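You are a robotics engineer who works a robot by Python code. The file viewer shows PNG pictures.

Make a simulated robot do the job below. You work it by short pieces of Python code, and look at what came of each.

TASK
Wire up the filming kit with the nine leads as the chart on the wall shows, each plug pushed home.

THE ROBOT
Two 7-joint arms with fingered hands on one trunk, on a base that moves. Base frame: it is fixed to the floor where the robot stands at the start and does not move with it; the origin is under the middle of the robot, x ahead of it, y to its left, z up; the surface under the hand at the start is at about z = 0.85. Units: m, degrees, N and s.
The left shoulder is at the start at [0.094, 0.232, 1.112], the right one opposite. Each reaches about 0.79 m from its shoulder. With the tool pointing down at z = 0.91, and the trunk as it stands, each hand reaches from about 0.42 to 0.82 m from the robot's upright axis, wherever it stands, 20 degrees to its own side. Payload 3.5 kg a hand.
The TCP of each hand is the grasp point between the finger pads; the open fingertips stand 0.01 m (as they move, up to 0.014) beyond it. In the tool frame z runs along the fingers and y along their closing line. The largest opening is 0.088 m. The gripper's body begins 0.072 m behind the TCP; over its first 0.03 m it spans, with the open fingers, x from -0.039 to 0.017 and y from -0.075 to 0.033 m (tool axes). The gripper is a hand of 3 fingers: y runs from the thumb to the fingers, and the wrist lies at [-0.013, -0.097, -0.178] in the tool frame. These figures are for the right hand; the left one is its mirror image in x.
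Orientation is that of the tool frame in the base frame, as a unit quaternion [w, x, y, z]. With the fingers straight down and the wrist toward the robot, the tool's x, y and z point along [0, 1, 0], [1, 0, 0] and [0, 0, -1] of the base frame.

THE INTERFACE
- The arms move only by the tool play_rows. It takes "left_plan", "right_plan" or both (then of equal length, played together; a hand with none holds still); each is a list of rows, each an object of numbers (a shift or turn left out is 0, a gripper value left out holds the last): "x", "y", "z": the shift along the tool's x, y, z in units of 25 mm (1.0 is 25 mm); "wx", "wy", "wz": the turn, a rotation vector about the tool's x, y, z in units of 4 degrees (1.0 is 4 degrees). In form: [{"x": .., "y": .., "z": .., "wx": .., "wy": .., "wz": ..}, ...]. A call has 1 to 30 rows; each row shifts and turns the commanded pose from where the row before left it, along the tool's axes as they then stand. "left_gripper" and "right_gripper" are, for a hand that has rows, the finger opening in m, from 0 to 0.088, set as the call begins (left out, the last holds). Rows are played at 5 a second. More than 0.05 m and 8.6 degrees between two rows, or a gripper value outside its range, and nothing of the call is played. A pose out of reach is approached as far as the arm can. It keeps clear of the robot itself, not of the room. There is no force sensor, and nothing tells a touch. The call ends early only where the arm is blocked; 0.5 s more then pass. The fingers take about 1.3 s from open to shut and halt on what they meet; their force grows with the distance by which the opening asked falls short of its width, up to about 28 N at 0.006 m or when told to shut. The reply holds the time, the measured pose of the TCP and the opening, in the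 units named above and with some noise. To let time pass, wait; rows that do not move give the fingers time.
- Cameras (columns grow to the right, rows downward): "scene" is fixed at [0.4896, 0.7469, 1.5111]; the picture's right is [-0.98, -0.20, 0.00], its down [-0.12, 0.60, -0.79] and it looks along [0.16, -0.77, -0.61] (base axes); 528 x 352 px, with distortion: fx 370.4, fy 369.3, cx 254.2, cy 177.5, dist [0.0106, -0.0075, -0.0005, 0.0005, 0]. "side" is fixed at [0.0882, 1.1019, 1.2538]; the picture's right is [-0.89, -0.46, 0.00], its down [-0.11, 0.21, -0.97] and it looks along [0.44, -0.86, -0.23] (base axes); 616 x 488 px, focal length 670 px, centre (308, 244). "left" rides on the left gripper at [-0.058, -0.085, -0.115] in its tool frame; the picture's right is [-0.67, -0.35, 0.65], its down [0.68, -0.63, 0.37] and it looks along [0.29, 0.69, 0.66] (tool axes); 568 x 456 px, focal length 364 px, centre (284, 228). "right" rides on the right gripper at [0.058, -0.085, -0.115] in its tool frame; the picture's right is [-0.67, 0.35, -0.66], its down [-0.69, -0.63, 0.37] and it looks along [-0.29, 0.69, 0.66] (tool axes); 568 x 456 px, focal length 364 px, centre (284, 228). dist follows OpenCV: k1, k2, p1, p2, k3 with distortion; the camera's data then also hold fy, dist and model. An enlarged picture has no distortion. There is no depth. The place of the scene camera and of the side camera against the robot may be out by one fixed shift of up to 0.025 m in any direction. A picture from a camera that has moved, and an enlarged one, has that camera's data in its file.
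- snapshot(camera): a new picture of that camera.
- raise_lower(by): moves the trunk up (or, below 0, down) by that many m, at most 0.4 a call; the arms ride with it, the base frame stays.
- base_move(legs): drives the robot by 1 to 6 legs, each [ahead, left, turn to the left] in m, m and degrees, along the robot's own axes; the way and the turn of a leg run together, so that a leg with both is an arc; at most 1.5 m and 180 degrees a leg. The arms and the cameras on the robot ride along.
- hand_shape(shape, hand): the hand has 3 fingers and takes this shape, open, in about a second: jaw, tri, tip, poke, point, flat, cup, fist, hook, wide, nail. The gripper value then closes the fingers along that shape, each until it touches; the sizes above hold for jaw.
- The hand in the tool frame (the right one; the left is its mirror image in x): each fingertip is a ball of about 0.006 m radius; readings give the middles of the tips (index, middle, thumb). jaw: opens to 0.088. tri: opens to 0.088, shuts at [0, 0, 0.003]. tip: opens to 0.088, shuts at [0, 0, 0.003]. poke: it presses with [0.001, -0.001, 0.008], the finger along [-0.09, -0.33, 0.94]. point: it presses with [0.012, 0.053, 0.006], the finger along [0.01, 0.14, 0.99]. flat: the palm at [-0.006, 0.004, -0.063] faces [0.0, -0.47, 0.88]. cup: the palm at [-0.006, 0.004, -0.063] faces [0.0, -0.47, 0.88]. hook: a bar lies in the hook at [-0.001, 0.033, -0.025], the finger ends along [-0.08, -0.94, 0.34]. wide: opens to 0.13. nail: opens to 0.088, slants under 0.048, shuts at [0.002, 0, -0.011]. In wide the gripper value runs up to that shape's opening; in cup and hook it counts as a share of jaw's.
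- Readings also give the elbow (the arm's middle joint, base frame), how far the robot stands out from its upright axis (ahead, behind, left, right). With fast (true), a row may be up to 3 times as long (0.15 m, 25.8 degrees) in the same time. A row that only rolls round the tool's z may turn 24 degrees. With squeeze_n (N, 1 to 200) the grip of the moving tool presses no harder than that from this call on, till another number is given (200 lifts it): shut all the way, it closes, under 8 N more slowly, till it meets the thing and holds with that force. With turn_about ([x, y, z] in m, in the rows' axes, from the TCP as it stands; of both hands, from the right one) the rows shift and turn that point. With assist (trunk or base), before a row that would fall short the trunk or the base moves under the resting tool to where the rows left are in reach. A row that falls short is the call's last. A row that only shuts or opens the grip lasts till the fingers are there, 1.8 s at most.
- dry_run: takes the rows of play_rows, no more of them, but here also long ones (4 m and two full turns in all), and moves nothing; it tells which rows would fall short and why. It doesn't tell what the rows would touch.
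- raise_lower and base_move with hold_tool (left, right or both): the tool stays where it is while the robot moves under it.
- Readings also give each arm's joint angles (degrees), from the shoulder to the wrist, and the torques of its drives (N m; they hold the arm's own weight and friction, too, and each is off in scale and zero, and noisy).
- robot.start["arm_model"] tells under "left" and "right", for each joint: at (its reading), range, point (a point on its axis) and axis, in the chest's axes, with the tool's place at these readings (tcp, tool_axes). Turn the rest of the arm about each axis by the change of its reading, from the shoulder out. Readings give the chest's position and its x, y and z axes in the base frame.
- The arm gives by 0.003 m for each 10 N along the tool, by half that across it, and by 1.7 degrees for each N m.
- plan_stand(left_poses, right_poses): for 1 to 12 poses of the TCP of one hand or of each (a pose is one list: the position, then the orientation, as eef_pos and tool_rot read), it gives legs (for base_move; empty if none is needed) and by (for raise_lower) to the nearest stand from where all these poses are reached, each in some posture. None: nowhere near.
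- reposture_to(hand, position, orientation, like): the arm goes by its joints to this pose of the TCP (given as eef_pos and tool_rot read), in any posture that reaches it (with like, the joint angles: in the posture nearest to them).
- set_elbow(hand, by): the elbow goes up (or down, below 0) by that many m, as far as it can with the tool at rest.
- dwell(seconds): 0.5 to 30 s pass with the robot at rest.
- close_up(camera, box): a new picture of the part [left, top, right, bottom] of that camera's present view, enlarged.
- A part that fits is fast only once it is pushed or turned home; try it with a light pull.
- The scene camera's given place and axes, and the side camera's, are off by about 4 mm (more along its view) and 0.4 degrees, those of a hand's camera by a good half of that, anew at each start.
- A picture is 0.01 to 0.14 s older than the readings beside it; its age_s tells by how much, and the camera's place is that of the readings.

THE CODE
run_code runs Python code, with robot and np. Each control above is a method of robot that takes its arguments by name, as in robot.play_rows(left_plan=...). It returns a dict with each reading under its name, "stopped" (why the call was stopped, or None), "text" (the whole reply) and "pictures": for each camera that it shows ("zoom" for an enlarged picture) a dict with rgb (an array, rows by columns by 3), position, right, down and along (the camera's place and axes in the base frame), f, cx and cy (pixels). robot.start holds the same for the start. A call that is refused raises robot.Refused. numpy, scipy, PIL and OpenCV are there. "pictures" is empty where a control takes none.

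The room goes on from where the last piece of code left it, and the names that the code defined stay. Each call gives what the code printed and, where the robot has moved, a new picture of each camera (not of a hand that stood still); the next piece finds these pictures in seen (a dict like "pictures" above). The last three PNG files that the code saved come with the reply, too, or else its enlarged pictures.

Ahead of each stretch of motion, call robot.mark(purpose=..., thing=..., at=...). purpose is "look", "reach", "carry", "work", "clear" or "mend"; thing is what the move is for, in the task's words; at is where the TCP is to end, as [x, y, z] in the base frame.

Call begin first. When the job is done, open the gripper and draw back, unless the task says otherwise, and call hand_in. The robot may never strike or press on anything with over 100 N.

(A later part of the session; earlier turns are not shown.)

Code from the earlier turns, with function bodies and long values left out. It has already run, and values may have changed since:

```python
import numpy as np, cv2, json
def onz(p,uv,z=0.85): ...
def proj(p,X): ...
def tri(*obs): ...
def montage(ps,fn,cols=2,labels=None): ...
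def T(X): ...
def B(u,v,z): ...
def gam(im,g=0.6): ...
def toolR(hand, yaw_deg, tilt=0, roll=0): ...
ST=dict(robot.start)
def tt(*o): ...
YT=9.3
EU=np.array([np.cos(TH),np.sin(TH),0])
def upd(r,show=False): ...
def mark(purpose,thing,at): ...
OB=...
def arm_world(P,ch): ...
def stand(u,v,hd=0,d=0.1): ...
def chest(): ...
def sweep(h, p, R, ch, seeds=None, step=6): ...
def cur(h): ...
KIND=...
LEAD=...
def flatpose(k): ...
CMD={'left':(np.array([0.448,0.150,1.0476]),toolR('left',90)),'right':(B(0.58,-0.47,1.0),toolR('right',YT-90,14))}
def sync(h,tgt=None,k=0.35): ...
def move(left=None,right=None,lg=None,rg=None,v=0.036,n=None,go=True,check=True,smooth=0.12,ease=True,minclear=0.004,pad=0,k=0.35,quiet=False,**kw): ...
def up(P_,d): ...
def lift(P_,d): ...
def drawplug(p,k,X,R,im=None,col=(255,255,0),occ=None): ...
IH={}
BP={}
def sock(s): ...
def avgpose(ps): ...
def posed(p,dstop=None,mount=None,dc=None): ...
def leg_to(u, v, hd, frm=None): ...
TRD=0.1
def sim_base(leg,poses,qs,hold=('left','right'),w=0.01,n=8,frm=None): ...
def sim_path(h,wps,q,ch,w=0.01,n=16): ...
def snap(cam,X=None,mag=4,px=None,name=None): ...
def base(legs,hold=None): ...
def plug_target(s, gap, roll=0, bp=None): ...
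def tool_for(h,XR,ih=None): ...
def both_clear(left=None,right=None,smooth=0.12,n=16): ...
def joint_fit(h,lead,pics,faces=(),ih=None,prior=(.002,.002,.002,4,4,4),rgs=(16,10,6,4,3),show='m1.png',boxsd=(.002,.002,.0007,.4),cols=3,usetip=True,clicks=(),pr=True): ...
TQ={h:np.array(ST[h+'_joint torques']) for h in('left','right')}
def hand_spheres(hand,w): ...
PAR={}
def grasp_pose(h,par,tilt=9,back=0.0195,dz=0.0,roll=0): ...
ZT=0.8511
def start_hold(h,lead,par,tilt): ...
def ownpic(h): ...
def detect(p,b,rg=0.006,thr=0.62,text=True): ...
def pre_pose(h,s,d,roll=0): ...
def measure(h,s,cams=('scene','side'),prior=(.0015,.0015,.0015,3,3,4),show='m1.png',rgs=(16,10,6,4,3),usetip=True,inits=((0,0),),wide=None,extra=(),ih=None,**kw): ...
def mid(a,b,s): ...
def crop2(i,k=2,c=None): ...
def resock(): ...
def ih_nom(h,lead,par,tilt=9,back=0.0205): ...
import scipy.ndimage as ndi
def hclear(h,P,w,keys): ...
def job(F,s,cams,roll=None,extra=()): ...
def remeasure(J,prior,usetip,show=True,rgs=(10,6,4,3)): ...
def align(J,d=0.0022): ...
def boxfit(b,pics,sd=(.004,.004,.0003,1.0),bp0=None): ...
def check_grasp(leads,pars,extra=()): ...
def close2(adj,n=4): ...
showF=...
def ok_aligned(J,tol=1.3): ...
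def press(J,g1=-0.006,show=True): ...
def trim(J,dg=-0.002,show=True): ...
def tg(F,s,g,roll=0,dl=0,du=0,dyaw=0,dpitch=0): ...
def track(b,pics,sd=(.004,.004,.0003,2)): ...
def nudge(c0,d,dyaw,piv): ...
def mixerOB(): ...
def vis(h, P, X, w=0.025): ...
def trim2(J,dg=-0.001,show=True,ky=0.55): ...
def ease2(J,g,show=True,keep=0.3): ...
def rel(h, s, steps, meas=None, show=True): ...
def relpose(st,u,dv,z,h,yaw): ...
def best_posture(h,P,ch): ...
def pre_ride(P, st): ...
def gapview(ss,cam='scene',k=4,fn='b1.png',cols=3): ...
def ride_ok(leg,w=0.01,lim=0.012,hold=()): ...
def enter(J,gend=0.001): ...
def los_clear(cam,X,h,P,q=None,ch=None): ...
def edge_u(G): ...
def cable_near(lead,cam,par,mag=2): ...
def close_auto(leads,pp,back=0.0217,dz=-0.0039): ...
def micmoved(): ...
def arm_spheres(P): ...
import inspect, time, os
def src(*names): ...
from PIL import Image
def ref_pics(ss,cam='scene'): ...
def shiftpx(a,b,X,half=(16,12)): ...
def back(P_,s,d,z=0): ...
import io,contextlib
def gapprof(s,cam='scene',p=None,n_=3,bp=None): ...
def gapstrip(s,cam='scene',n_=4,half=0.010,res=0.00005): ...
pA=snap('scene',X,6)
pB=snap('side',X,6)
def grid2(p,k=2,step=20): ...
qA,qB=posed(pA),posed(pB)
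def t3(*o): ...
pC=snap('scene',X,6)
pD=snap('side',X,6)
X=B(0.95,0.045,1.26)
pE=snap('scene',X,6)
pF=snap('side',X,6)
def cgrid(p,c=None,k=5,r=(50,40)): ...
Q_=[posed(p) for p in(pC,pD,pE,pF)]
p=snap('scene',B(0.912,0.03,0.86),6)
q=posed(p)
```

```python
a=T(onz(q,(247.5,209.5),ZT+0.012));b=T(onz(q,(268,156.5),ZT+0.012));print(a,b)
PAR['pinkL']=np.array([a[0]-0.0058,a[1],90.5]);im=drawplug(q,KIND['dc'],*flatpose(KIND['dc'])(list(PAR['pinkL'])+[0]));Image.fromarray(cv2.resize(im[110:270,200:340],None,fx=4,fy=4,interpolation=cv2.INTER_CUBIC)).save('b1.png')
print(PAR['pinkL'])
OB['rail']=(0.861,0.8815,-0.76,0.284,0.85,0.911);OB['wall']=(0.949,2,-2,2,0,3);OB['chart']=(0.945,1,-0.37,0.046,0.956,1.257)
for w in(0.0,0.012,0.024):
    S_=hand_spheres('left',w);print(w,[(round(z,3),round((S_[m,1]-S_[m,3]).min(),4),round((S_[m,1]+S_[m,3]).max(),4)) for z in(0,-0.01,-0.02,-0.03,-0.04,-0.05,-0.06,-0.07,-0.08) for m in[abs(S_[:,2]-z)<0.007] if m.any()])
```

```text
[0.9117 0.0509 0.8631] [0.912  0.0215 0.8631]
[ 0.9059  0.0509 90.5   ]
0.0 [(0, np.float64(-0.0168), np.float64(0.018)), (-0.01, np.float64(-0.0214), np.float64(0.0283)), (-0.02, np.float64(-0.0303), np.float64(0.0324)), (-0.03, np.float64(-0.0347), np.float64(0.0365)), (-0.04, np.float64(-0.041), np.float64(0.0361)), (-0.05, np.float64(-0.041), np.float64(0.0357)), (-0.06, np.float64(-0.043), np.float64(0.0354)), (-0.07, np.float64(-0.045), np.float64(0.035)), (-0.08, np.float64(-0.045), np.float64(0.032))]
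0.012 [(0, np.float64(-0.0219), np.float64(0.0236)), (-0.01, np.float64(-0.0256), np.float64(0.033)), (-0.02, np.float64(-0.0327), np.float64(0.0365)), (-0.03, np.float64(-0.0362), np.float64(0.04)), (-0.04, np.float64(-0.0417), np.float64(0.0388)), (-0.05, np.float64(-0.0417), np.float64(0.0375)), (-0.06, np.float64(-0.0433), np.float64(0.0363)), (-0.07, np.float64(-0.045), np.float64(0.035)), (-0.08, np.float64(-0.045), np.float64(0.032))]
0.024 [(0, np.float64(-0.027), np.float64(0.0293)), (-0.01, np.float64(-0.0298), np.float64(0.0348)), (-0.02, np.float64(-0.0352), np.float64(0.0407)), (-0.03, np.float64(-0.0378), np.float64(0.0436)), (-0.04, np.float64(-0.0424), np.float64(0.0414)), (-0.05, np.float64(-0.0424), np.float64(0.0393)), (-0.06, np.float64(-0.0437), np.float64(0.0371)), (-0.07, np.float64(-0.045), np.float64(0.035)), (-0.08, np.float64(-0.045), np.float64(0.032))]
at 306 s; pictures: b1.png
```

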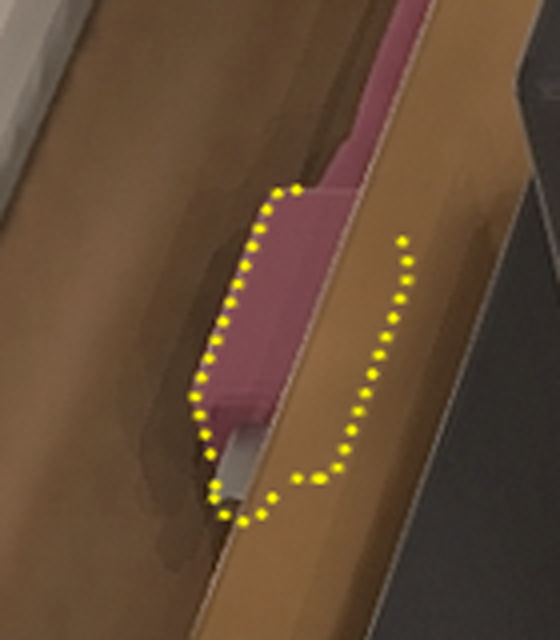

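```python
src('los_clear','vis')
ihl=ih_nom('left','orange',PAR['orL'],9,0.0195);ihr=ih_nom('right','orange',PAR['orR'],9,0.0195)
PLn=tool_for('left',plug_target('lamp',0.012,0),ihl);PRn=tool_for('right',plug_target('su_24',-0.005,0),ihr)
HOLDP=lambda u,tilt:(B(u,0.2155,0.908),toolR('right',YT,tilt))
for u,tilt in((0.692,0),(0.697,4),(0.70,8)):
    print(u,tilt,hclear('right',HOLDP(u,tilt),0.088,['pole','panel','lamp','mon','screen','plug_mon_video']))
HP=HOLDP(0.697,4)
for st in[(0.03,0.12,0),(0.03,0.18,0),(0.03,0.24,0),(0.03,0.30,0),(0.03,0.18,3)]:
    ch=stand(*st,TRD);print(st)
    for h,P_ in(('left',PLn),('right',PRn),('right',HP)):
        try: print('   ',h,best_posture(h,P_,ch))
        except Exception as e: print('   ',h,'none',e)
```

```text
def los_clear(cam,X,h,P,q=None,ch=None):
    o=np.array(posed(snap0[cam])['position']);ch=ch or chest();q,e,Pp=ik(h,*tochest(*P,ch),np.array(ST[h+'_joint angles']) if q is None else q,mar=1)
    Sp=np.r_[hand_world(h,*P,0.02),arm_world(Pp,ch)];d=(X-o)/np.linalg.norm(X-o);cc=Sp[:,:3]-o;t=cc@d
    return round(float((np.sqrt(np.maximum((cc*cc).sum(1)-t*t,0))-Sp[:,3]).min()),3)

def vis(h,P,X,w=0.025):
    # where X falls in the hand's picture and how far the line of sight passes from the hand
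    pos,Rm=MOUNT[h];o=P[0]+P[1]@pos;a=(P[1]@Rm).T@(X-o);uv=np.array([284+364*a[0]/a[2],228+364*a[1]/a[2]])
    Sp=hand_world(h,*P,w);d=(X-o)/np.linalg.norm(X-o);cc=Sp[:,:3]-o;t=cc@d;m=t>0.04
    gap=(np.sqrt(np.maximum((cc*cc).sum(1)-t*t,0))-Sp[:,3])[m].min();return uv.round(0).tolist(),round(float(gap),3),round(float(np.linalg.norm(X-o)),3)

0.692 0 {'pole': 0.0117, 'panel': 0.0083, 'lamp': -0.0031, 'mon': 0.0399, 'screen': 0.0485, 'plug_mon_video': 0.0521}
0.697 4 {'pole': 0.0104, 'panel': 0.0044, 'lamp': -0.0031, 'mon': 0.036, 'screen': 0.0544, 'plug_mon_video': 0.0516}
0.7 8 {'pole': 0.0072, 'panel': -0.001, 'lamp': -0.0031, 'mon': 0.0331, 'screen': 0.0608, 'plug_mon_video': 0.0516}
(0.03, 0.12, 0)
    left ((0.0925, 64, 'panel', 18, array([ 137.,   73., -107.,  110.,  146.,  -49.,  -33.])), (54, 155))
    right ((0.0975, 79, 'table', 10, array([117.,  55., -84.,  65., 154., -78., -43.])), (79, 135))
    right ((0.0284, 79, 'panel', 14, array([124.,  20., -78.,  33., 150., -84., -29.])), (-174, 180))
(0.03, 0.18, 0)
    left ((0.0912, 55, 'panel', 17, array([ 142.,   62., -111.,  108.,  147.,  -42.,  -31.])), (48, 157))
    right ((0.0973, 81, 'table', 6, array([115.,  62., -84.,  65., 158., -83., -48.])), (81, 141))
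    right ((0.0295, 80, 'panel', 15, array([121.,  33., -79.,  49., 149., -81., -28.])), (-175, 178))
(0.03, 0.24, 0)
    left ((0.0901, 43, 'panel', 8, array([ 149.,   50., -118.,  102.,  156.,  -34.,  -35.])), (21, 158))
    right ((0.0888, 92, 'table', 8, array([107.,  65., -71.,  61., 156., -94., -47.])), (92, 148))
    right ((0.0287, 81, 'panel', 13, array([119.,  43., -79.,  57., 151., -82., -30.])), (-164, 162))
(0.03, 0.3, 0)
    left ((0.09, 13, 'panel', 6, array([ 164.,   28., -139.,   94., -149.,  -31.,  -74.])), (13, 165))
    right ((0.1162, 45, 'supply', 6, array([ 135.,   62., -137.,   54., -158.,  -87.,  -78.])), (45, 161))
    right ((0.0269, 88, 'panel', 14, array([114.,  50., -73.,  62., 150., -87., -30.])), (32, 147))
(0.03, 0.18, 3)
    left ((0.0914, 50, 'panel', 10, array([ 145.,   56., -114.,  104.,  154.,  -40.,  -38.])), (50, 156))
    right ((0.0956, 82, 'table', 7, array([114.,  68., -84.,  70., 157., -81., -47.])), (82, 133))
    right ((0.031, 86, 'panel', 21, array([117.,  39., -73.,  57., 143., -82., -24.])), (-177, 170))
at 306 s; pictures: none, as the robot has not moved
```

```python
def close_auto(leads,pp,back={'left':0.0195,'right':0.0208},dz=-0.0039):
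    adj={}
    for h,lead in leads.items():
        X,R=flatpose(KIND[LEAD[lead]])(list(pp[h])+[0]);x,Rt=avgpose([CMD[h],cur(h)]);e=R.T@(X-x)-[back[h],0,dz]
        d=Rt[:,0]*(1 if h=='left' else -1);dy=(pp[h][2]+YT-np.degrees(np.arctan2(d[1],d[0]))+180)%360-180;adj[h]=(R@e,dy*0.7)
    close2(adj);out={};ims=[]
    for h,lead in leads.items():
        start_hold(h,lead,pp[h],9);X=CMD[h][0]
        out[h]=G=joint_fit(h,lead,[ownpic(h),snap('scene',X,6)]+([snap('side',X,6)] if h=='left' else []),prior=(.002,.002,.001,4,3,5),show=None);IH[h]=G['ih'];ims+=[G['ims'][0],crop2(G['ims'][1],1.7)]
    montage([cv2.resize(i,(378,304),interpolation=cv2.INTER_AREA) for i in ims],'b2.png',4 if len(ims)>2 else 2);return out
GL=grasp_pose('left',PAR['orL'],9,0.0185);GR=grasp_pose('right',PAR['orR'],9,0.0198)
mark('reach','orange lead plugs',GL[0])
r=move(left=[up(GL,0.025),GL],right=[up(GR,0.022),GR],pad=1,n=6)
if r:
    leads={'left':'orange','right':'orange'}
    pp=check_grasp(leads,{'left':PAR['orL'],'right':PAR['orR']})
```

```text
left: hand (0.2177, 'lamp', 6, 3) arm (0.1609, 'table', 12, 6) joint margin (16, 4, 5) ikerr 0.0001 end [100.  99. -71. 128.  92. -85.  85.] sw -82
right: hand (0.2551, 'mic', 6, 6) arm (0.13, 'sidewall', 5, 6) joint margin (24, 4, 5) ikerr 0.0001 end [ 89.  98. -60. 120.  92. -79.  69.] sw 85
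6 rows; ['every row is in reach']
left at [0.3317 0.2333 0.8609] err mm [1.2 0.9 0.3] deg 0.17 w 0.024 q [99.5, 99.8, -70.1, 128.5, 92.5, -85.4, 84.3] elbow [0.031  0.4209 1.0591]
right at [ 0.3638 -0.424   0.8616] err mm [-1.  -0.9  1. ] deg 0.18 w 0.0276 q [88.8, 98.1, -59.4, 120.5, 92.6, -79.6, 69.9] elbow [ 0.044  -0.6003  1.0423]
orange [ 0.3296  0.2526 93.2461] [55]
left front vs TCP (ahead,left,up) mm [19.7  0.6 -3.5]
orange [  0.3659  -0.4452 -87.0199] [43]
right front vs TCP (ahead,left,up) mm [21.6  0.6 -3.9]
at 308 s; pictures: scene, right, left, side, b2.png
```

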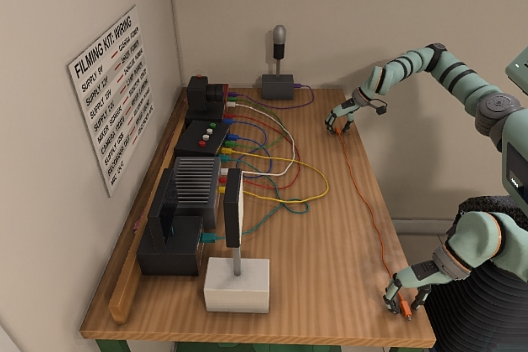

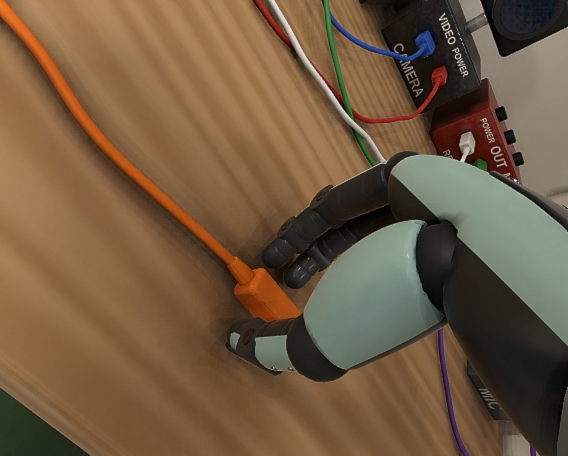

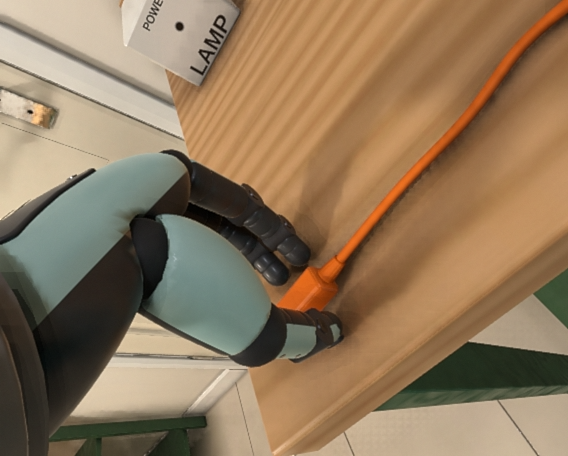

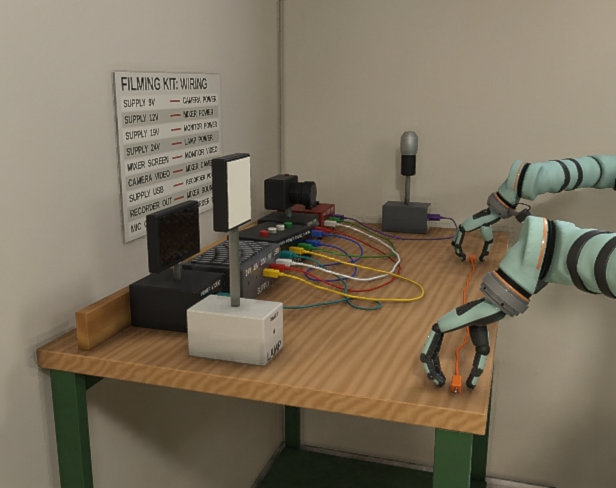

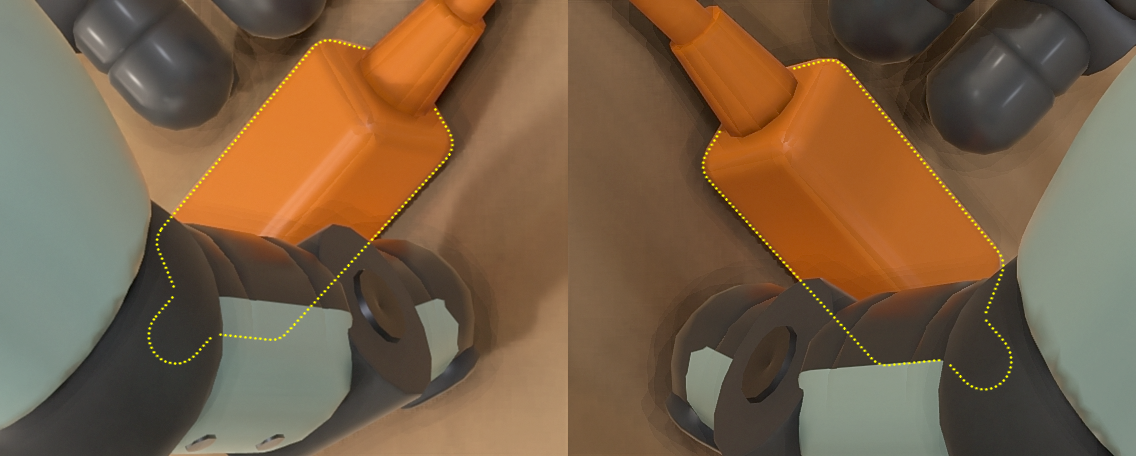

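```python
G_=close_auto(leads,pp)
st=(0.022,0.18,0.0)
PL=pre_pose('left','lamp',0.007,0);PR=pre_pose('right','su_24',0.007,-3)
print(hclear('right',tool_for('right',plug_target('su_24',-0.004,-3)),0.008,['plug_su_12','plug_mon_video','supply','mon','screen','panel']))
cL,cR=CMD['left'],CMD['right']
# poses wanted after the ride
EL=(B(0.52,0.33,0.945),mid(cL,PL,0.45)[1]);ER=(B(0.62,-0.07,0.95),mid(cR,PR,0.45)[1])
AL,AR=pre_ride(EL,st),pre_ride(ER,st);print(T(AL[0]),T(AR[0]))
wL=[lift(cL,0.025),AL];wR=[lift(cR,0.025),AR]
qs={h:sim_path(h,[CMD[h]]+w,ST[h+'_joint angles'],chest(),0.008) for h,w in(('left',wL),('right',wR))}
leg=leg_to(*st);print(leg)
o=sim_base(leg,{'left':AL,'right':AR},qs,hold=(),w=0.008);ch=stand(*st,TRD)
wL2=[(B(0.52,0.25,0.93),mid(o['left'][1],PL,0.75)[1]),back(PL,'lamp',0.016,0.012),PL]
wR2=[(B(0.645,-0.015,0.93),mid(o['right'][1],PR,0.75)[1]),back(PR,'su_24',0.014,0.012),PR]
qe={h:sim_path(h,[o[h][1]]+w,o[h][0],ch,0.008) for h,w in(('left',wL2),('right',wR2))}
for cam in('scene','side'):
    for s in('lamp','su_24'):
        X=sock(s)-0.01*EU;print(cam,s,[los_clear(cam,X,h,P_,qe[h],ch) for h,P_ in(('left',PL),('right',PR))])
print('right cam on lamp plug',vis('right',PR,sock('lamp')-0.01*EU),vis('right',wR2[0],sock('lamp')-0.01*EU),vis('right',ER,sock('lamp')-0.01*EU),'left cam on su_24',vis('left',PL,sock('su_24')-0.01*EU))
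```

```text
left 0.0084 [[-0.005, 0.0108, 0.003], [0.0093, 0.0104, 0.0035], [0.0003, -0.0112, 0.0018]] [0.3308 0.2333 0.8617]
right 0.0082 [[0.0053, 0.0099, 0.0042], [-0.0092, 0.0113, 0.0029], [0.0, -0.0119, 0.0025]] [ 0.3642 -0.4233  0.8612]
left left:37pts med0.47; scene:45pts med0.76; side:42pts med0.48
  in hand: front mm [19.6 -0.1 -3.9] roll/pitch-down/yaw [ 1.3 -0.8  1.1] maxprior 0.4 los 0.6 score 91
right right:36pts med0.23; scene:12pts med0.31
  in hand: front mm [18.9  0.1 -4.3] roll/pitch-down/yaw [-2.1  2.8  3. ] maxprior 0.2 los 0.4 score 41
{'plug_su_12': 0.044, 'plug_mon_video': 0.0488, 'supply': 0.0003, 'mon': 0.0302, 'screen': 0.0785, 'panel': 0.1499}
[0.2943 0.0621 0.945 ] [ 0.3957 -0.3376  0.95  ]
  left: hand (0.2232, 'lamp', 6, 0) arm (0.1613, 'table', 12, 0) joint margin (13, 4, 9) ikerr 0.0001 end [112.  84. -61. 129. 112. -84.  60.] sw -86
  right: hand (0.2555, 'mic', 6, 0) arm (0.1284, 'sidewall', 5, 0) joint margin (24, 4, 0) ikerr 0.0001 end [ 98.  85. -52. 105. 116. -82.  26.] sw 97
[0.22562810142715936, 0.2692540395454221, -0.1999999999999993]
 base: left hand (0.0821, 'lamp', 16) arm (0.1669, 'table', 0) margin (15, 4) ikerr 0.0000 [113.  84. -60. 129. 112. -85.  60.] sw -86 end [0.52  0.33  0.945]
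 base: right hand (0.0647, 'plug_su_12', 0) arm (0.1027, 'table', 2) margin (38, 4) ikerr 0.0000 [ 99.  86. -52. 106. 116. -82.  26.] sw 97 end [ 0.62 -0.07  0.95]
  left: hand (0.021, 'lamp', 0, 16) arm (0.0925, 'panel', 12, 16) joint margin (15, 4, 0) ikerr 0.0002 end [100.  58. -55. 106. 125. -78.  -2.] sw -96
  right: hand (0.0208, 'supply', 0, 16) arm (0.0679, 'table', 2, 16) joint margin (29, 5, 13) ikerr 0.0001 end [ 96.  60. -48.  75. 135. -93. -29.] sw 107
scene lamp [0.004, 0.176]
scene su_24 [0.101, 0.007]
side lamp [-0.029, 0.074]
side su_24 [-0.004, 0.001]
right cam on lamp plug ([298.0, -39.0], 0.048, 0.308) ([255.0, -15.0], 0.05, 0.327) ([59.0, -198.0], 0.078, 0.335) left cam on su_24 ([137.0, 242.0], -0.003, 0.39)
at 309 s; pictures: scene, right, left, side, b2.png
```

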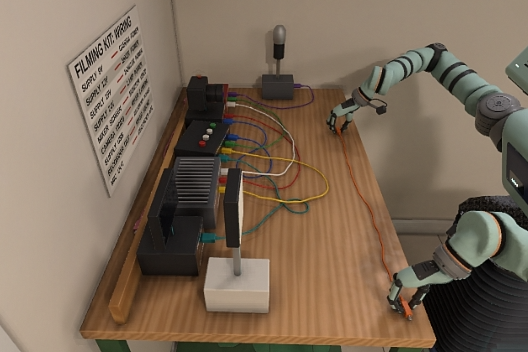

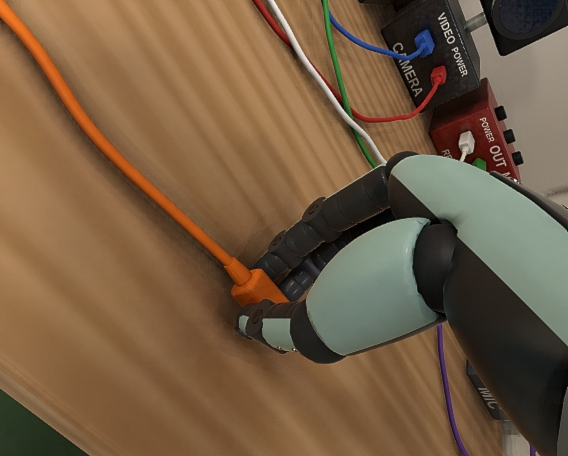

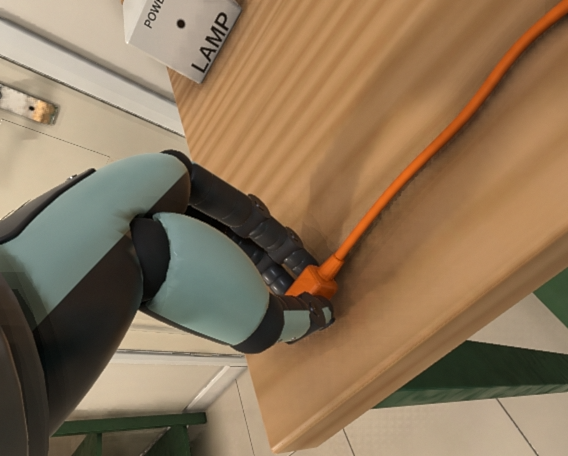

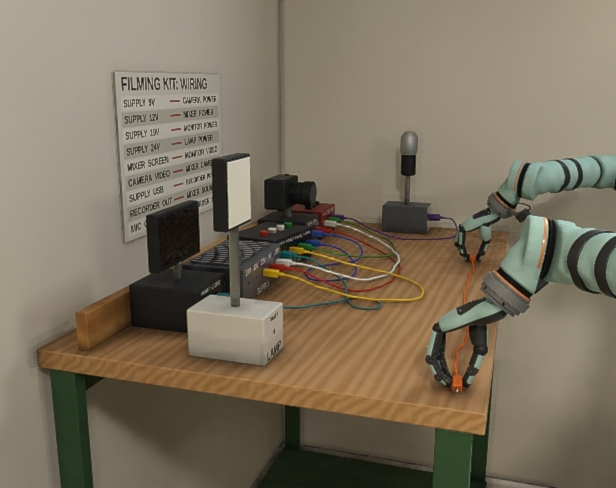

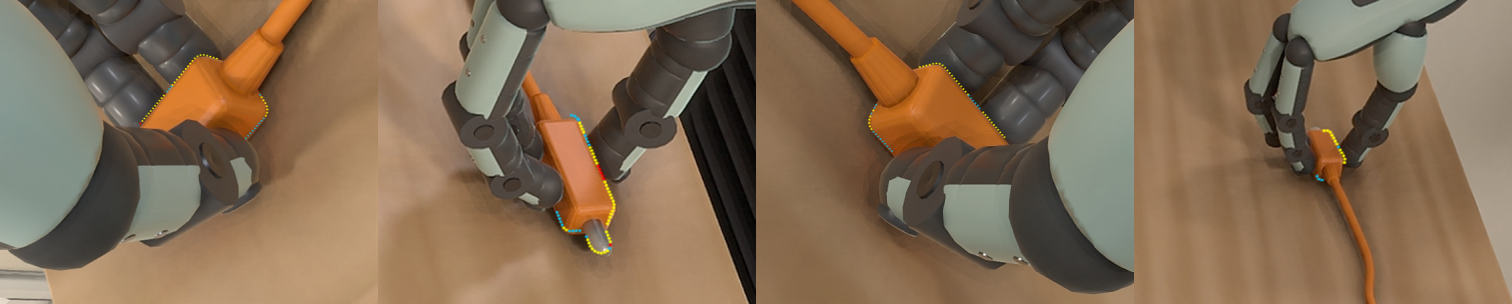

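```python
AL=(B(0.305,0.14,0.975),mid(cL,PL,0.25)[1]);AR=(B(0.405,-0.345,0.98),mid(cR,PR,0.35)[1])
wL=[lift(cL,0.03),AL];wR=[lift(cR,0.03),AR]
mark('carry','orange lead plugs to LAMP POWER and SUPPLY 24V',PL[0])
r=move(left=wL,right=wR,v=0.03)
if r:
    leg=leg_to(*st)
    if ride_ok(leg,0.008): base([leg])
ims=[]
for h,cams in(('left',('scene','side')),('right',('scene','side'))):
    X=CMD[h][0];pics=[ownpic(h)]+[snap(c,X,6) for c in cams]
    G=joint_fit(h,'orange',pics,prior=(.002,.002,.002,5,4,6),show=None);ims+=[G['ims'][0]]+[crop2(i,1.7) for i in G['ims'][1:]];print(ST[h+'_fingertips'],ST[h+'_width']);globals()['G'+h]=G
montage([cv2.resize(i,(426,342),interpolation=cv2.INTER_AREA) for i in ims],'b2.png',3)
```

```text
left: hand (0.2231, 'lamp', 6, 0) arm (0.1613, 'table', 12, 0) joint margin (16, 4, 0) ikerr 0.0001 end [115.  93. -61. 126. 117. -94.  69.] sw -89
right: hand (0.2555, 'mic', 6, 0) arm (0.1284, 'sidewall', 5, 0) joint margin (24, 4, 0) ikerr 0.0002 end [103.  83. -52. 102. 116. -90.  37.] sw 99
9 rows; ['every row is in reach']
left at [0.3063 0.1395 0.9745] err mm [ 1.3 -0.5 -0.5] deg 0.43 w 0.0083 q [114.1, 92.8, -59.3, 126.4, 117.8, -95.4, 70.1] elbow [0.0652 0.4011 1.0811]
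right at [ 0.4049 -0.3462  0.9799] err mm [-0.1 -1.2 -0.1] deg 0.23 w 0.0085 q [103.0, 83.7, -50.9, 102.6, 116.0, -90.8, 37.7] elbow [ 0.1115 -0.5618  1.0561]
 base: left hand (0.1312, 'lamp', 14) arm (0.1733, 'table', 0) margin (18, 4) ikerr 0.0000 [114.  93. -59. 126. 118. -95.  70.] sw -90 end [0.5314 0.4077 0.9748]
 base: right hand (0.0845, 'plug_su_12', 0) arm (0.1049, 'table', 1) margin (42, 4) ikerr 0.0000 [103.  83. -51. 102. 116. -91.  37.] sw 99 end [ 0.6292 -0.0779  0.98  ]

stand [ 0.0182  0.1773 -0.3   ] stands out [0.652, 0.261, 0.553, 0.541]
left left:44pts med0.60; side:86pts med0.38
  in hand: front mm [19.7  0.9 -3.6] roll/pitch-down/yaw [-0.4 -1.9  5.8] maxprior 0.5 los -0.6 score 101
[[-0.0064, 0.0097, 0.0033], [0.0096, 0.0088, 0.0028], [-0.0004, -0.0099, 0.0022]] 0.0083
right right:49pts med0.20; scene:24pts med0.25
  in hand: front mm [19.3 -0.1 -3.2] roll/pitch-down/yaw [-1.2  2.  -0.5] maxprior 0.1 los -0.6 score 66
[[0.0044, 0.0101, 0.0035], [-0.0092, 0.0096, 0.0035], [0.0008, -0.0101, 0.0029]] 0.008
at 314 s; pictures: scene, right, left, side, b2.png
```

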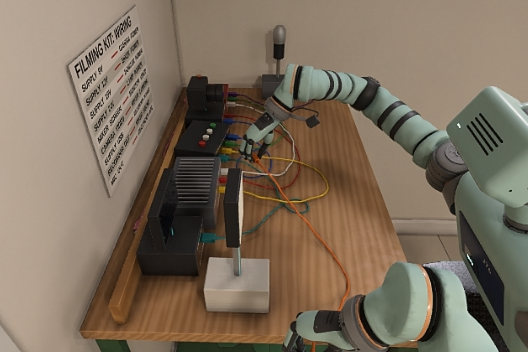

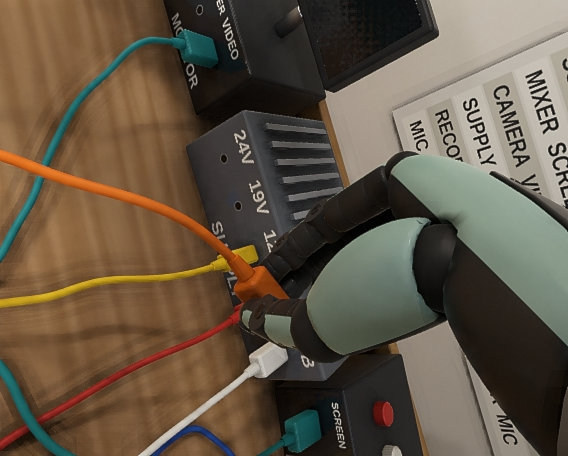

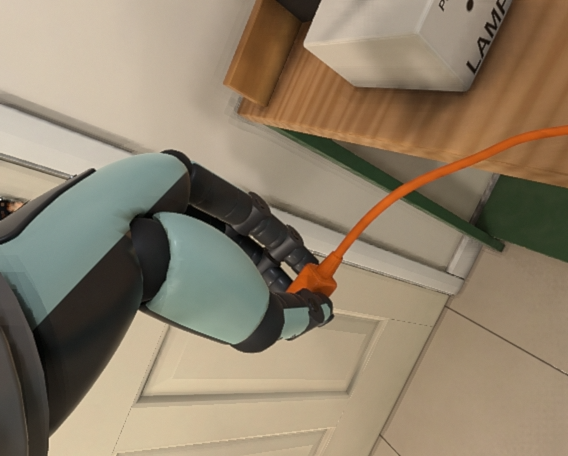

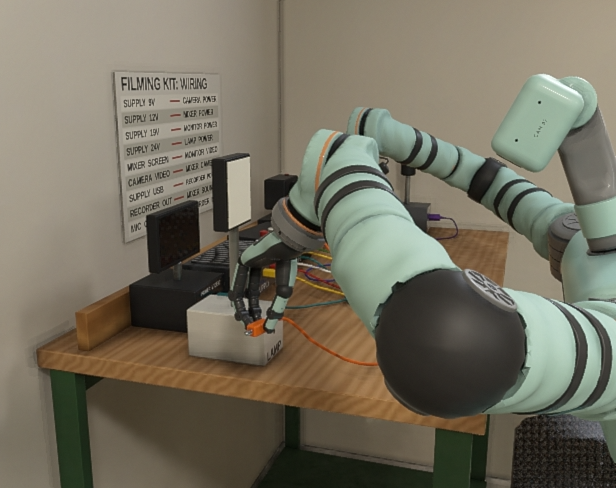

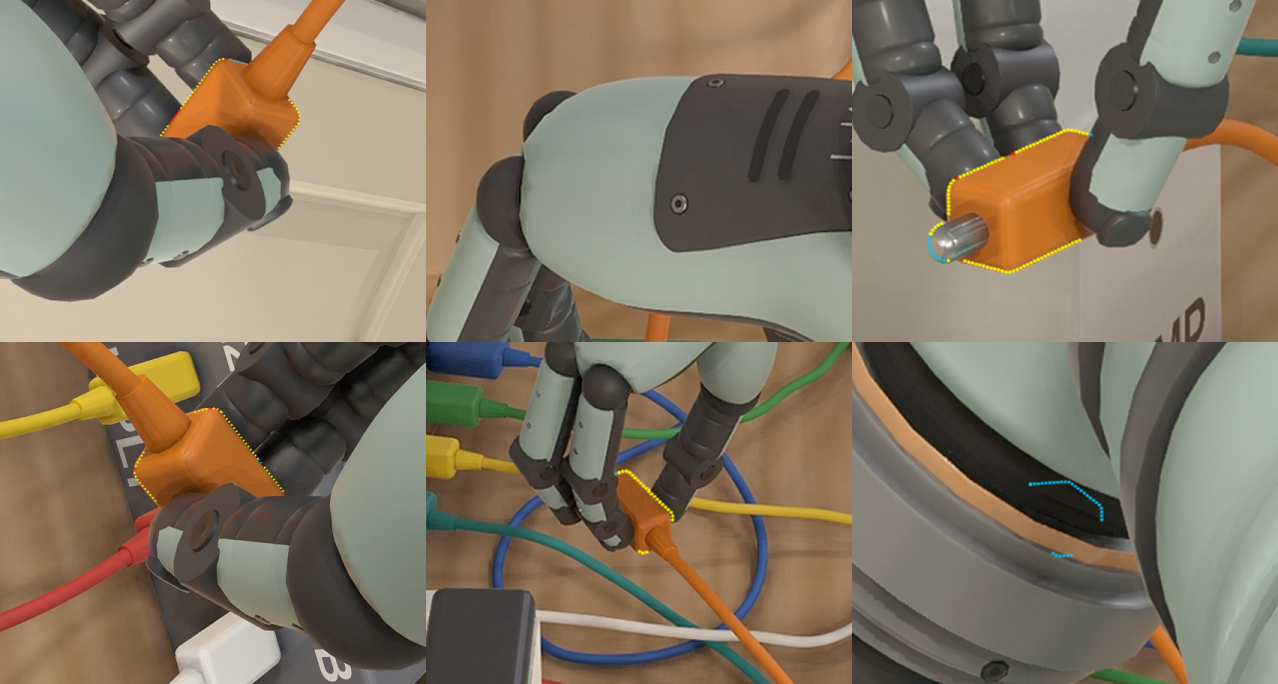

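```python
IH['left']=Gleft['ih'];IH['right']=Gright['ih']
PL=pre_pose('left','lamp',0.008,0);PR=pre_pose('right','su_24',0.007,-3)
pics=[snap('left',sock('lamp'),3),snap('side',sock('lamp'),6)]
print([len(detect(posed(p),'lamp')) for p in pics]);print(boxfit('lamp',pics),BP['lamp'])
wL2=[(B(0.52,0.30,0.945),mid(CMD['left'],PL,0.6)[1]),back(PL,'lamp',0.018,0.014),PL]
wR2=[(B(0.645,-0.015,0.935),mid(CMD['right'],PR,0.75)[1]),back(PR,'su_24',0.014,0.012),PR]
ch=chest();q=np.array(ST['left_joint angles'])
for s,qq,P in sweep('left',*CMD['left'],ch,seeds=[q])[::2]:
    if 60<s<125:
        with contextlib.redirect_stdout(io.StringIO()) as f: qe=sim_path('left',[CMD['left']]+wL2,qq,ch,0.008)
        print(round(s),T(arm_world(P,ch)[5,:3]).round(3),[los_clear(cam,sock(k)-0.008*EU,'left',PL,qe,ch) for cam in('scene','side') for k in('lamp','su_24')],f.getvalue()[50:].strip())
```

```text
[3, 1]
lamp [ 0.5921  0.2134  0.8904 -0.2919] [3, 1] rms 1.25
[ 0.5921  0.2134  0.8904 -0.2919] [ 0.5924  0.215   0.891  -0.0142]
74 [0.263 0.649 1.148] [-0.001, 0.091, 0.012, 0.015] 'panel', 12, 16) joint margin (6, 1, 0) ikerr 0.0002 end [130.  64. -96. 104. 146. -55. -29.] sw -66
77 [0.271 0.654 1.133] [-0.001, 0.091, 0.006, 0.004] 'panel', 12, 16) joint margin (17, 1, 0) ikerr 0.0002 end [125.  64. -89. 104. 142. -59. -25.] sw -71
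81 [0.279 0.658 1.119] [-0.001, 0.091, -0.015, -0.004] 'panel', 12, 16) joint margin (17, 4, 0) ikerr 0.0002 end [118.  63. -80. 104. 138. -64. -20.] sw -77
84 [0.287 0.661 1.105] [-0.001, 0.091, -0.032, -0.002] 'panel', 12, 16) joint margin (17, 4, 0) ikerr 0.0002 end [111.  62. -70. 103. 134. -70. -14.] sw -84
87 [0.295 0.663 1.09 ] [-0.001, 0.091, -0.032, -0.005] 'panel', 12, 16) joint margin (17, 4, 2) ikerr 0.0002 end [103.  59. -59. 103. 131. -78.  -9.] sw -93
92 [0.305 0.664 1.073] [-0.001, 0.091, -0.032, -0.007] 'panel', 12, 16) joint margin (18, 4, 0) ikerr 0.0002 end [ 96.  55. -48. 103. 128. -88.  -3.] sw -102
97 [0.318 0.663 1.052] [-0.001, 0.091, -0.03, -0.009] anel', 12, 16) joint margin (18, 4, 0) ikerr 0.0001 end [ 90.  48. -37. 103. 126. -99.   3.] sw -113
104 [0.334 0.658 1.026] [-0.001, 0.091, -0.024, -0.006] 'panel', 12, 16) joint margin (19, 4, 0) ikerr 0.0001 end [  85.   41.  -27.  102.  125. -113.   10.] sw -125
112 [0.353 0.648 0.997] [-0.001, 0.091, -0.022, -0.002] 'panel', 12, 16) joint margin (19, 4, 0) ikerr 0.0001 end [  81.   31.  -17.  102.  127. -128.   18.] sw -138
120 [0.37  0.634 0.97 ] [-0.001, 0.091, -0.016, 0.001] 'panel', 12, 16) joint margin (17, 6, 16) ikerr 0.0001 end [  79.   22.   -9.  102.  132. -147.   29.] sw -151
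at 314 s; pictures: 1843_zoom.png, 1844_zoom.png
```

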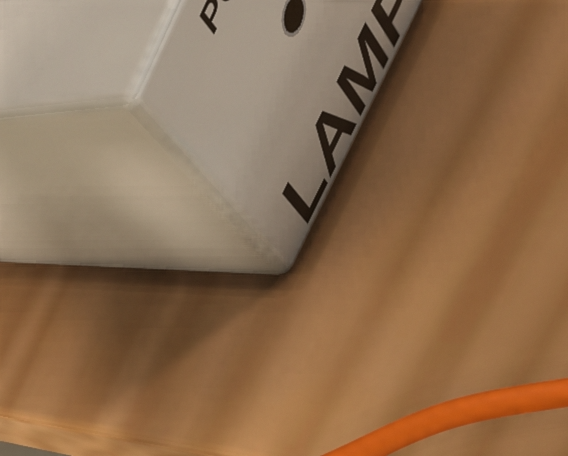

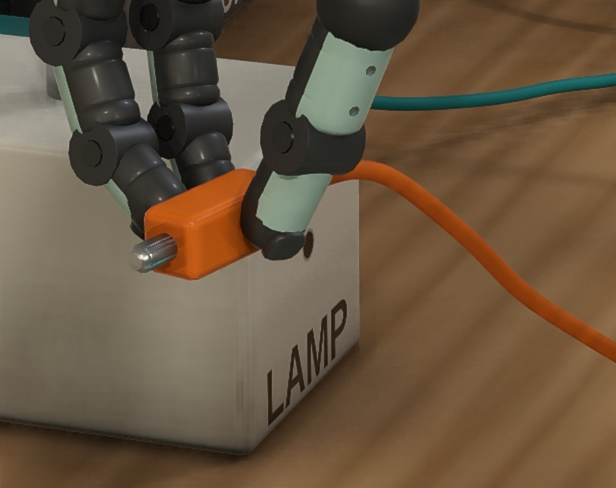

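```python
BP['lamp']=np.array([0.5922,0.2142,0.891,-0.15]);resock();PL=pre_pose('left','lamp',0.008,0)
wL2=[(B(0.52,0.30,0.945),mid(CMD['left'],PL,0.6)[1]),back(PL,'lamp',0.018,0.014),PL]
upd(robot.set_elbow(hand='left',by=0.055));sync('left',CMD['left'],0.7);print(ST['left_joint angles'],T(ST['left_elbow']))
print(both_clear(wL2,wR2))
r=move(left=wL2,right=wR2,pad=1,v=0.03,minclear=0.0)
if r:
    for h in CMD: TQ[h]=np.array(ST[h+'_joint torques'])
    FL=measure('left','lamp',cams=('scene','side'),show=None,prior=(.002,.002,.002,4,4,6),inits=((0,0),(3,0),(-3,0),(0,5),(0,-5)));showF(FL,'b1.png')
    FR=measure('right','su_24',cams=('scene','side','left'),extra=('mon',),show=None,prior=(.002,.002,.002,4,4,6),inits=((0,0),(3,0),(-3,0),(0,5),(0,-5)));showF(FR,'b2.png')
```

```text
[157.1, 94.0, -109.5, 126.6, 114.5, -79.3, 63.7] [0.2634 0.6534 1.1346]
(0.168, 16)
left: hand (0.0232, 'lamp', 0, 18) arm (0.0833, 'panel', 12, 18) joint margin (14, 1, 0) ikerr 0.0001 end [127.  64. -91. 104. 143. -58. -26.] sw -70
right: hand (0.0218, 'supply', 0, 18) arm (0.0661, 'table', 2, 18) joint margin (28, 5, 15) ikerr 0.0001 end [ 96.  56. -46.  71. 136. -99. -29.] sw 110
18 rows; ['every row is in reach']
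left at [0.5556 0.2147 0.8953] err mm [ 0.4 -0.6  0.1] deg 0.11 w 0.0077 q [123.6, 64.4, -86.6, 104.5, 140.9, -59.9, -23.0] elbow [0.4042 0.5603 1.0885]
right at [0.6827 0.0057 0.8956] err mm [-1.6 -0.4  2.1] deg 0.26 w 0.008 q [95.6, 56.8, -44.4, 72.9, 135.7, -99.5, -28.2] elbow [ 0.4206 -0.2148  0.9842]
left left:47pts med0.55; scene:5pts med0.57; side:70pts med0.35; left/lamp:3f rms0.22; side/lamp:3f rms0.16
  in hand: front mm [19.1 -0.6 -4.9] roll/pitch-down/yaw [0.6 2.1 0.7] maxprior 0.5 los 0.4 score 95 [93, 95, 92, 91, 95]
  tip vs lamp: depth -8.78 left -2.58 up -1.11 mm | yaw -5.0 pitch-up -4.0 roll 0.9 | sd [0.19 0.44 0.25 0.67 0.34 0.98]
right right:51pts med0.20; scene:17pts med0.29; side:22pts med0.31; right/su:5f rms0.23; scene/su:4f rms0.26; side/su:3f rms0.36; side/mon:1f rms0.02
  in hand: front mm [19.5 -0.4 -3. ] roll/pitch-down/yaw [-4.5  0.4 -2.2] maxprior 0.5 los -0.8 score 82 [82, 80, 81, 80, 79]
  tip vs su_24: depth -8.72 left -2.02 up 2.70 mm | yaw -1.6 pitch-up 1.9 roll -6.0 | sd [0.18 0.21 0.17 0.5  0.52 1.42]
at 319 s; pictures: scene, right, left, side, b1.png, b2.png
```

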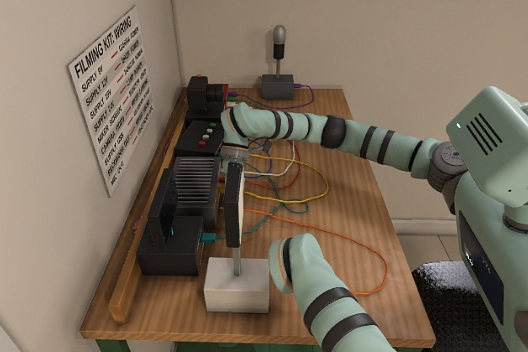

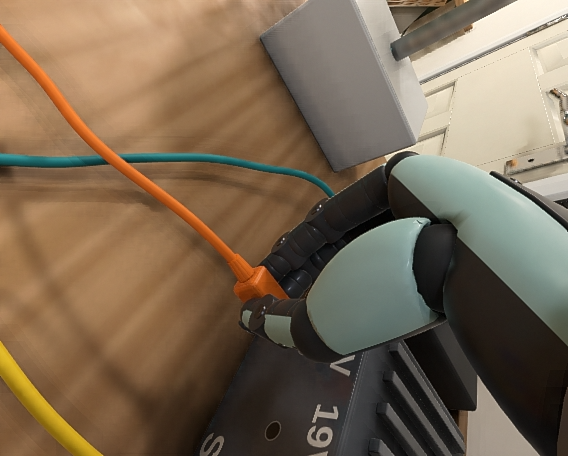

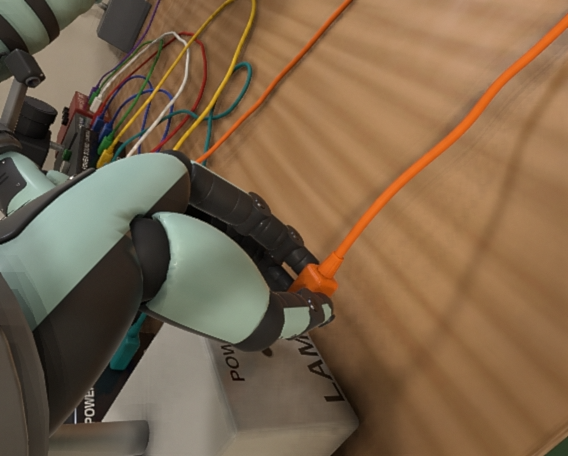

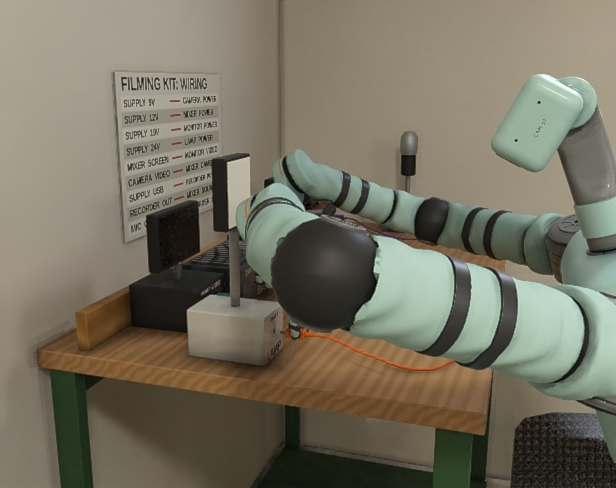

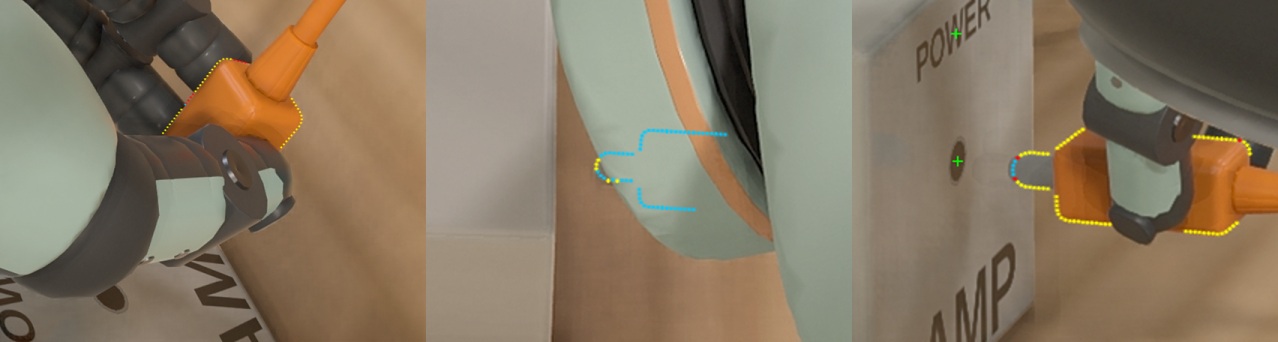

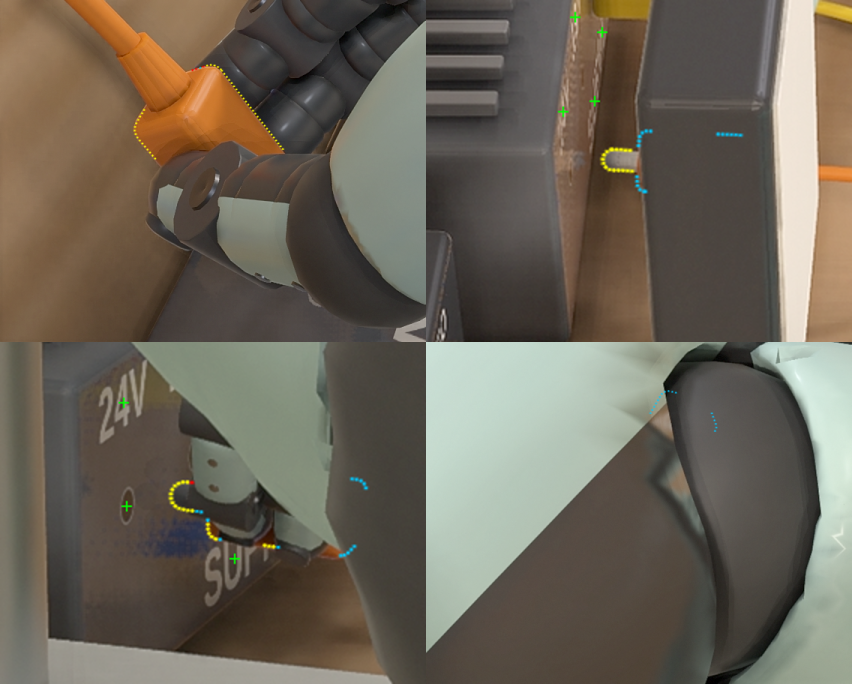

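```python
JR=[job(FR,'su_24',('scene','side'),extra=('mon',))]
mark('carry','orange plug to SUPPLY 24V',tg(FR,'su_24',0.0117,JR[0]['roll'])[0])
align(JR);time.sleep(0.5);remeasure(JR,(.001,.001,.001,2,2,3),True);JR[0]['F']=JR[0]['G'];IH['right']=JR[0]['G']['ih'];print(ok_aligned(JR))
```

```text
right reading minus command mm [ 0.4 -1.2  0.4] deg 0.35 w 0.0079 force [-0.4 -0.5  1. ]
right right:49pts med0.29; scene:22pts med0.48; side:30pts med0.73; right/su:4f rms0.33; scene/su:4f rms0.43; side/su:1f rms0.55; side/mon:1f rms0.01
  in hand: front mm [19.4 -0.2 -2.9] roll/pitch-down/yaw [-5.1  1.2 -0.2] maxprior 0.7 los -0.2 score 81 
  tip vs su_24: depth -1.54 left -0.04 up -0.37 mm | yaw 1.7 pitch-up -1.1 roll -6.5 | sd [0.19 0.2  0.19 0.45 0.42 1.13]
  box [ 0.7225 -0.0688  0.8906  1.7614]
right right:48pts med0.30; scene:23pts med0.50; side:30pts med0.72; right/su:4f rms0.31; scene/su:4f rms0.43; side/su:1f rms0.56; side/mon:1f rms0.01
  in hand: front mm [19.4 -0.1 -2.9] roll/pitch-down/yaw [-5.7  1.4  0. ] maxprior 0.7 los 0.0 score 84 
  tip vs su_24: depth -1.59 left 0.05 up -0.39 mm | yaw 1.9 pitch-up -1.2 roll -7.1 | sd [0.19 0.21 0.19 0.45 0.41 1.23]
  box [ 0.7225 -0.0689  0.8906  1.7715]
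True
at 320 s; pictures: scene, right, side, b1.png
```

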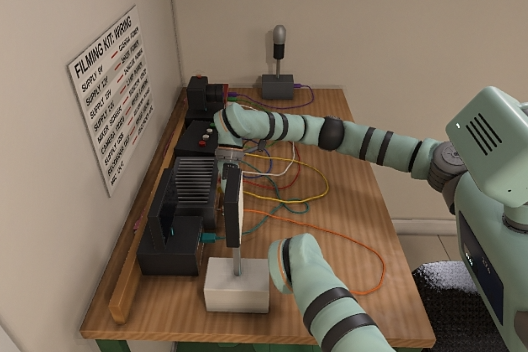

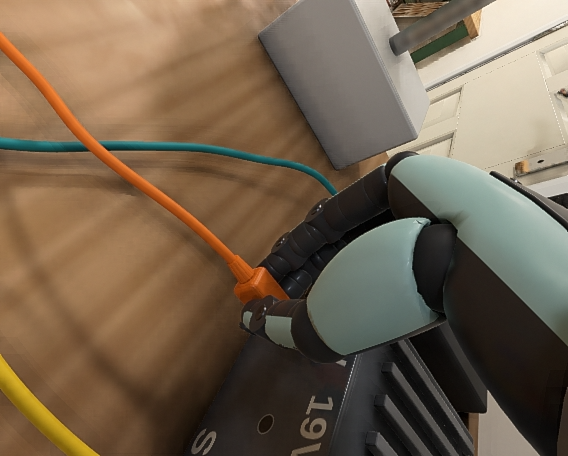

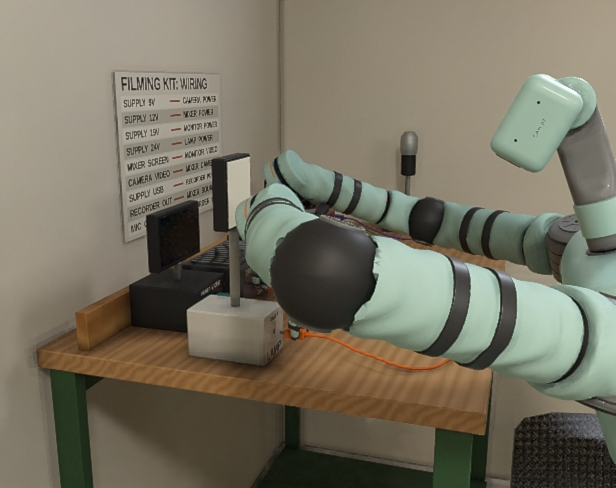

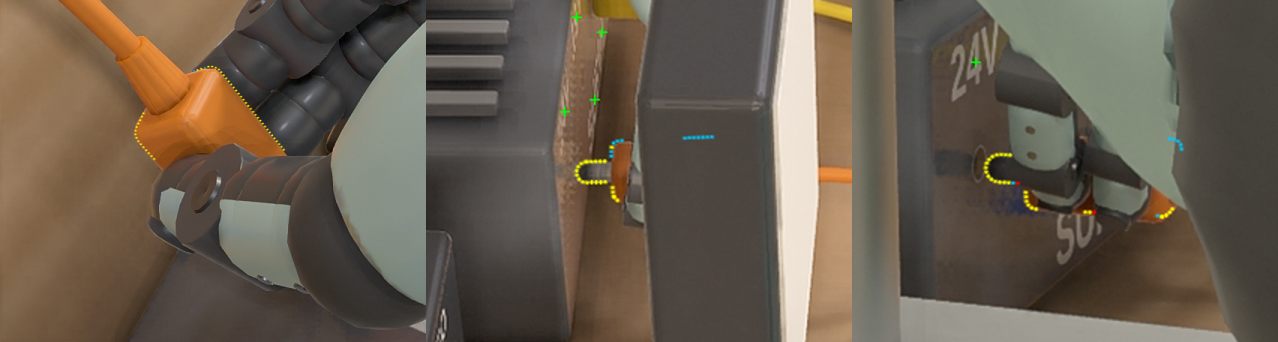

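```python
JR[0]['roll']=JR[0]['G']['off'][5]
enter(JR)
o=JR[0]['G']['off']
if o[0]>2.8 and abs(o[1])<1.5 and abs(o[2])<1.5:
    JR[0]['du']=-0.0005;press(JR,-0.006)
print(ST['right_fingertips'])
```

```text
right reading minus command mm [-3.3  0.3  2.1] deg 0.36 w 0.0079 force [ 8.8 -0.4 -0.7]
right right:51pts med0.23; scene:3pts med0.77; side:12pts med0.32; right/su:4f rms0.19; scene/su:2f rms0.29; side/mon:1f rms0.07
  in hand: front mm [18.3 -0.8 -3.1] roll/pitch-down/yaw [-3.7  1.8 -2.2] maxprior 0.5 los -0.6 score 57 
  tip vs su_24: depth 4.46 left -0.48 up 0.87 mm | yaw -1.9 pitch-up -0.5 roll -5.1 | sd [0.34 0.44 0.52 0.65 0.64 1.27]
  box [ 0.7224 -0.0683  0.8907  1.6781]
right reading minus command mm [-3.8  0.5  2. ] deg 0.34 w 0.008 force [12.5 -1.8 -0.1]
right right:53pts med0.26; side:17pts med0.28; right/su:5f rms0.19; side/mon:1f rms0.00
  in hand: front mm [17.6 -0.6 -3.3] roll/pitch-down/yaw [-2.8  1.8 -1.9] maxprior 0.3 los -0.9 score 64 
  tip vs su_24: depth 10.42 left -0.25 up -0.06 mm | yaw -1.5 pitch-up -0.5 roll -4.2 | sd [0.37 0.22 0.21 0.68 0.63 1.09]
  box [ 0.7222 -0.0687  0.8909  1.6564]
[[0.0044, 0.0101, 0.0035], [-0.0092, 0.0096, 0.0035], [0.0007, -0.0096, 0.0015]]
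at 322 s; pictures: scene, right, side, b1.png
```

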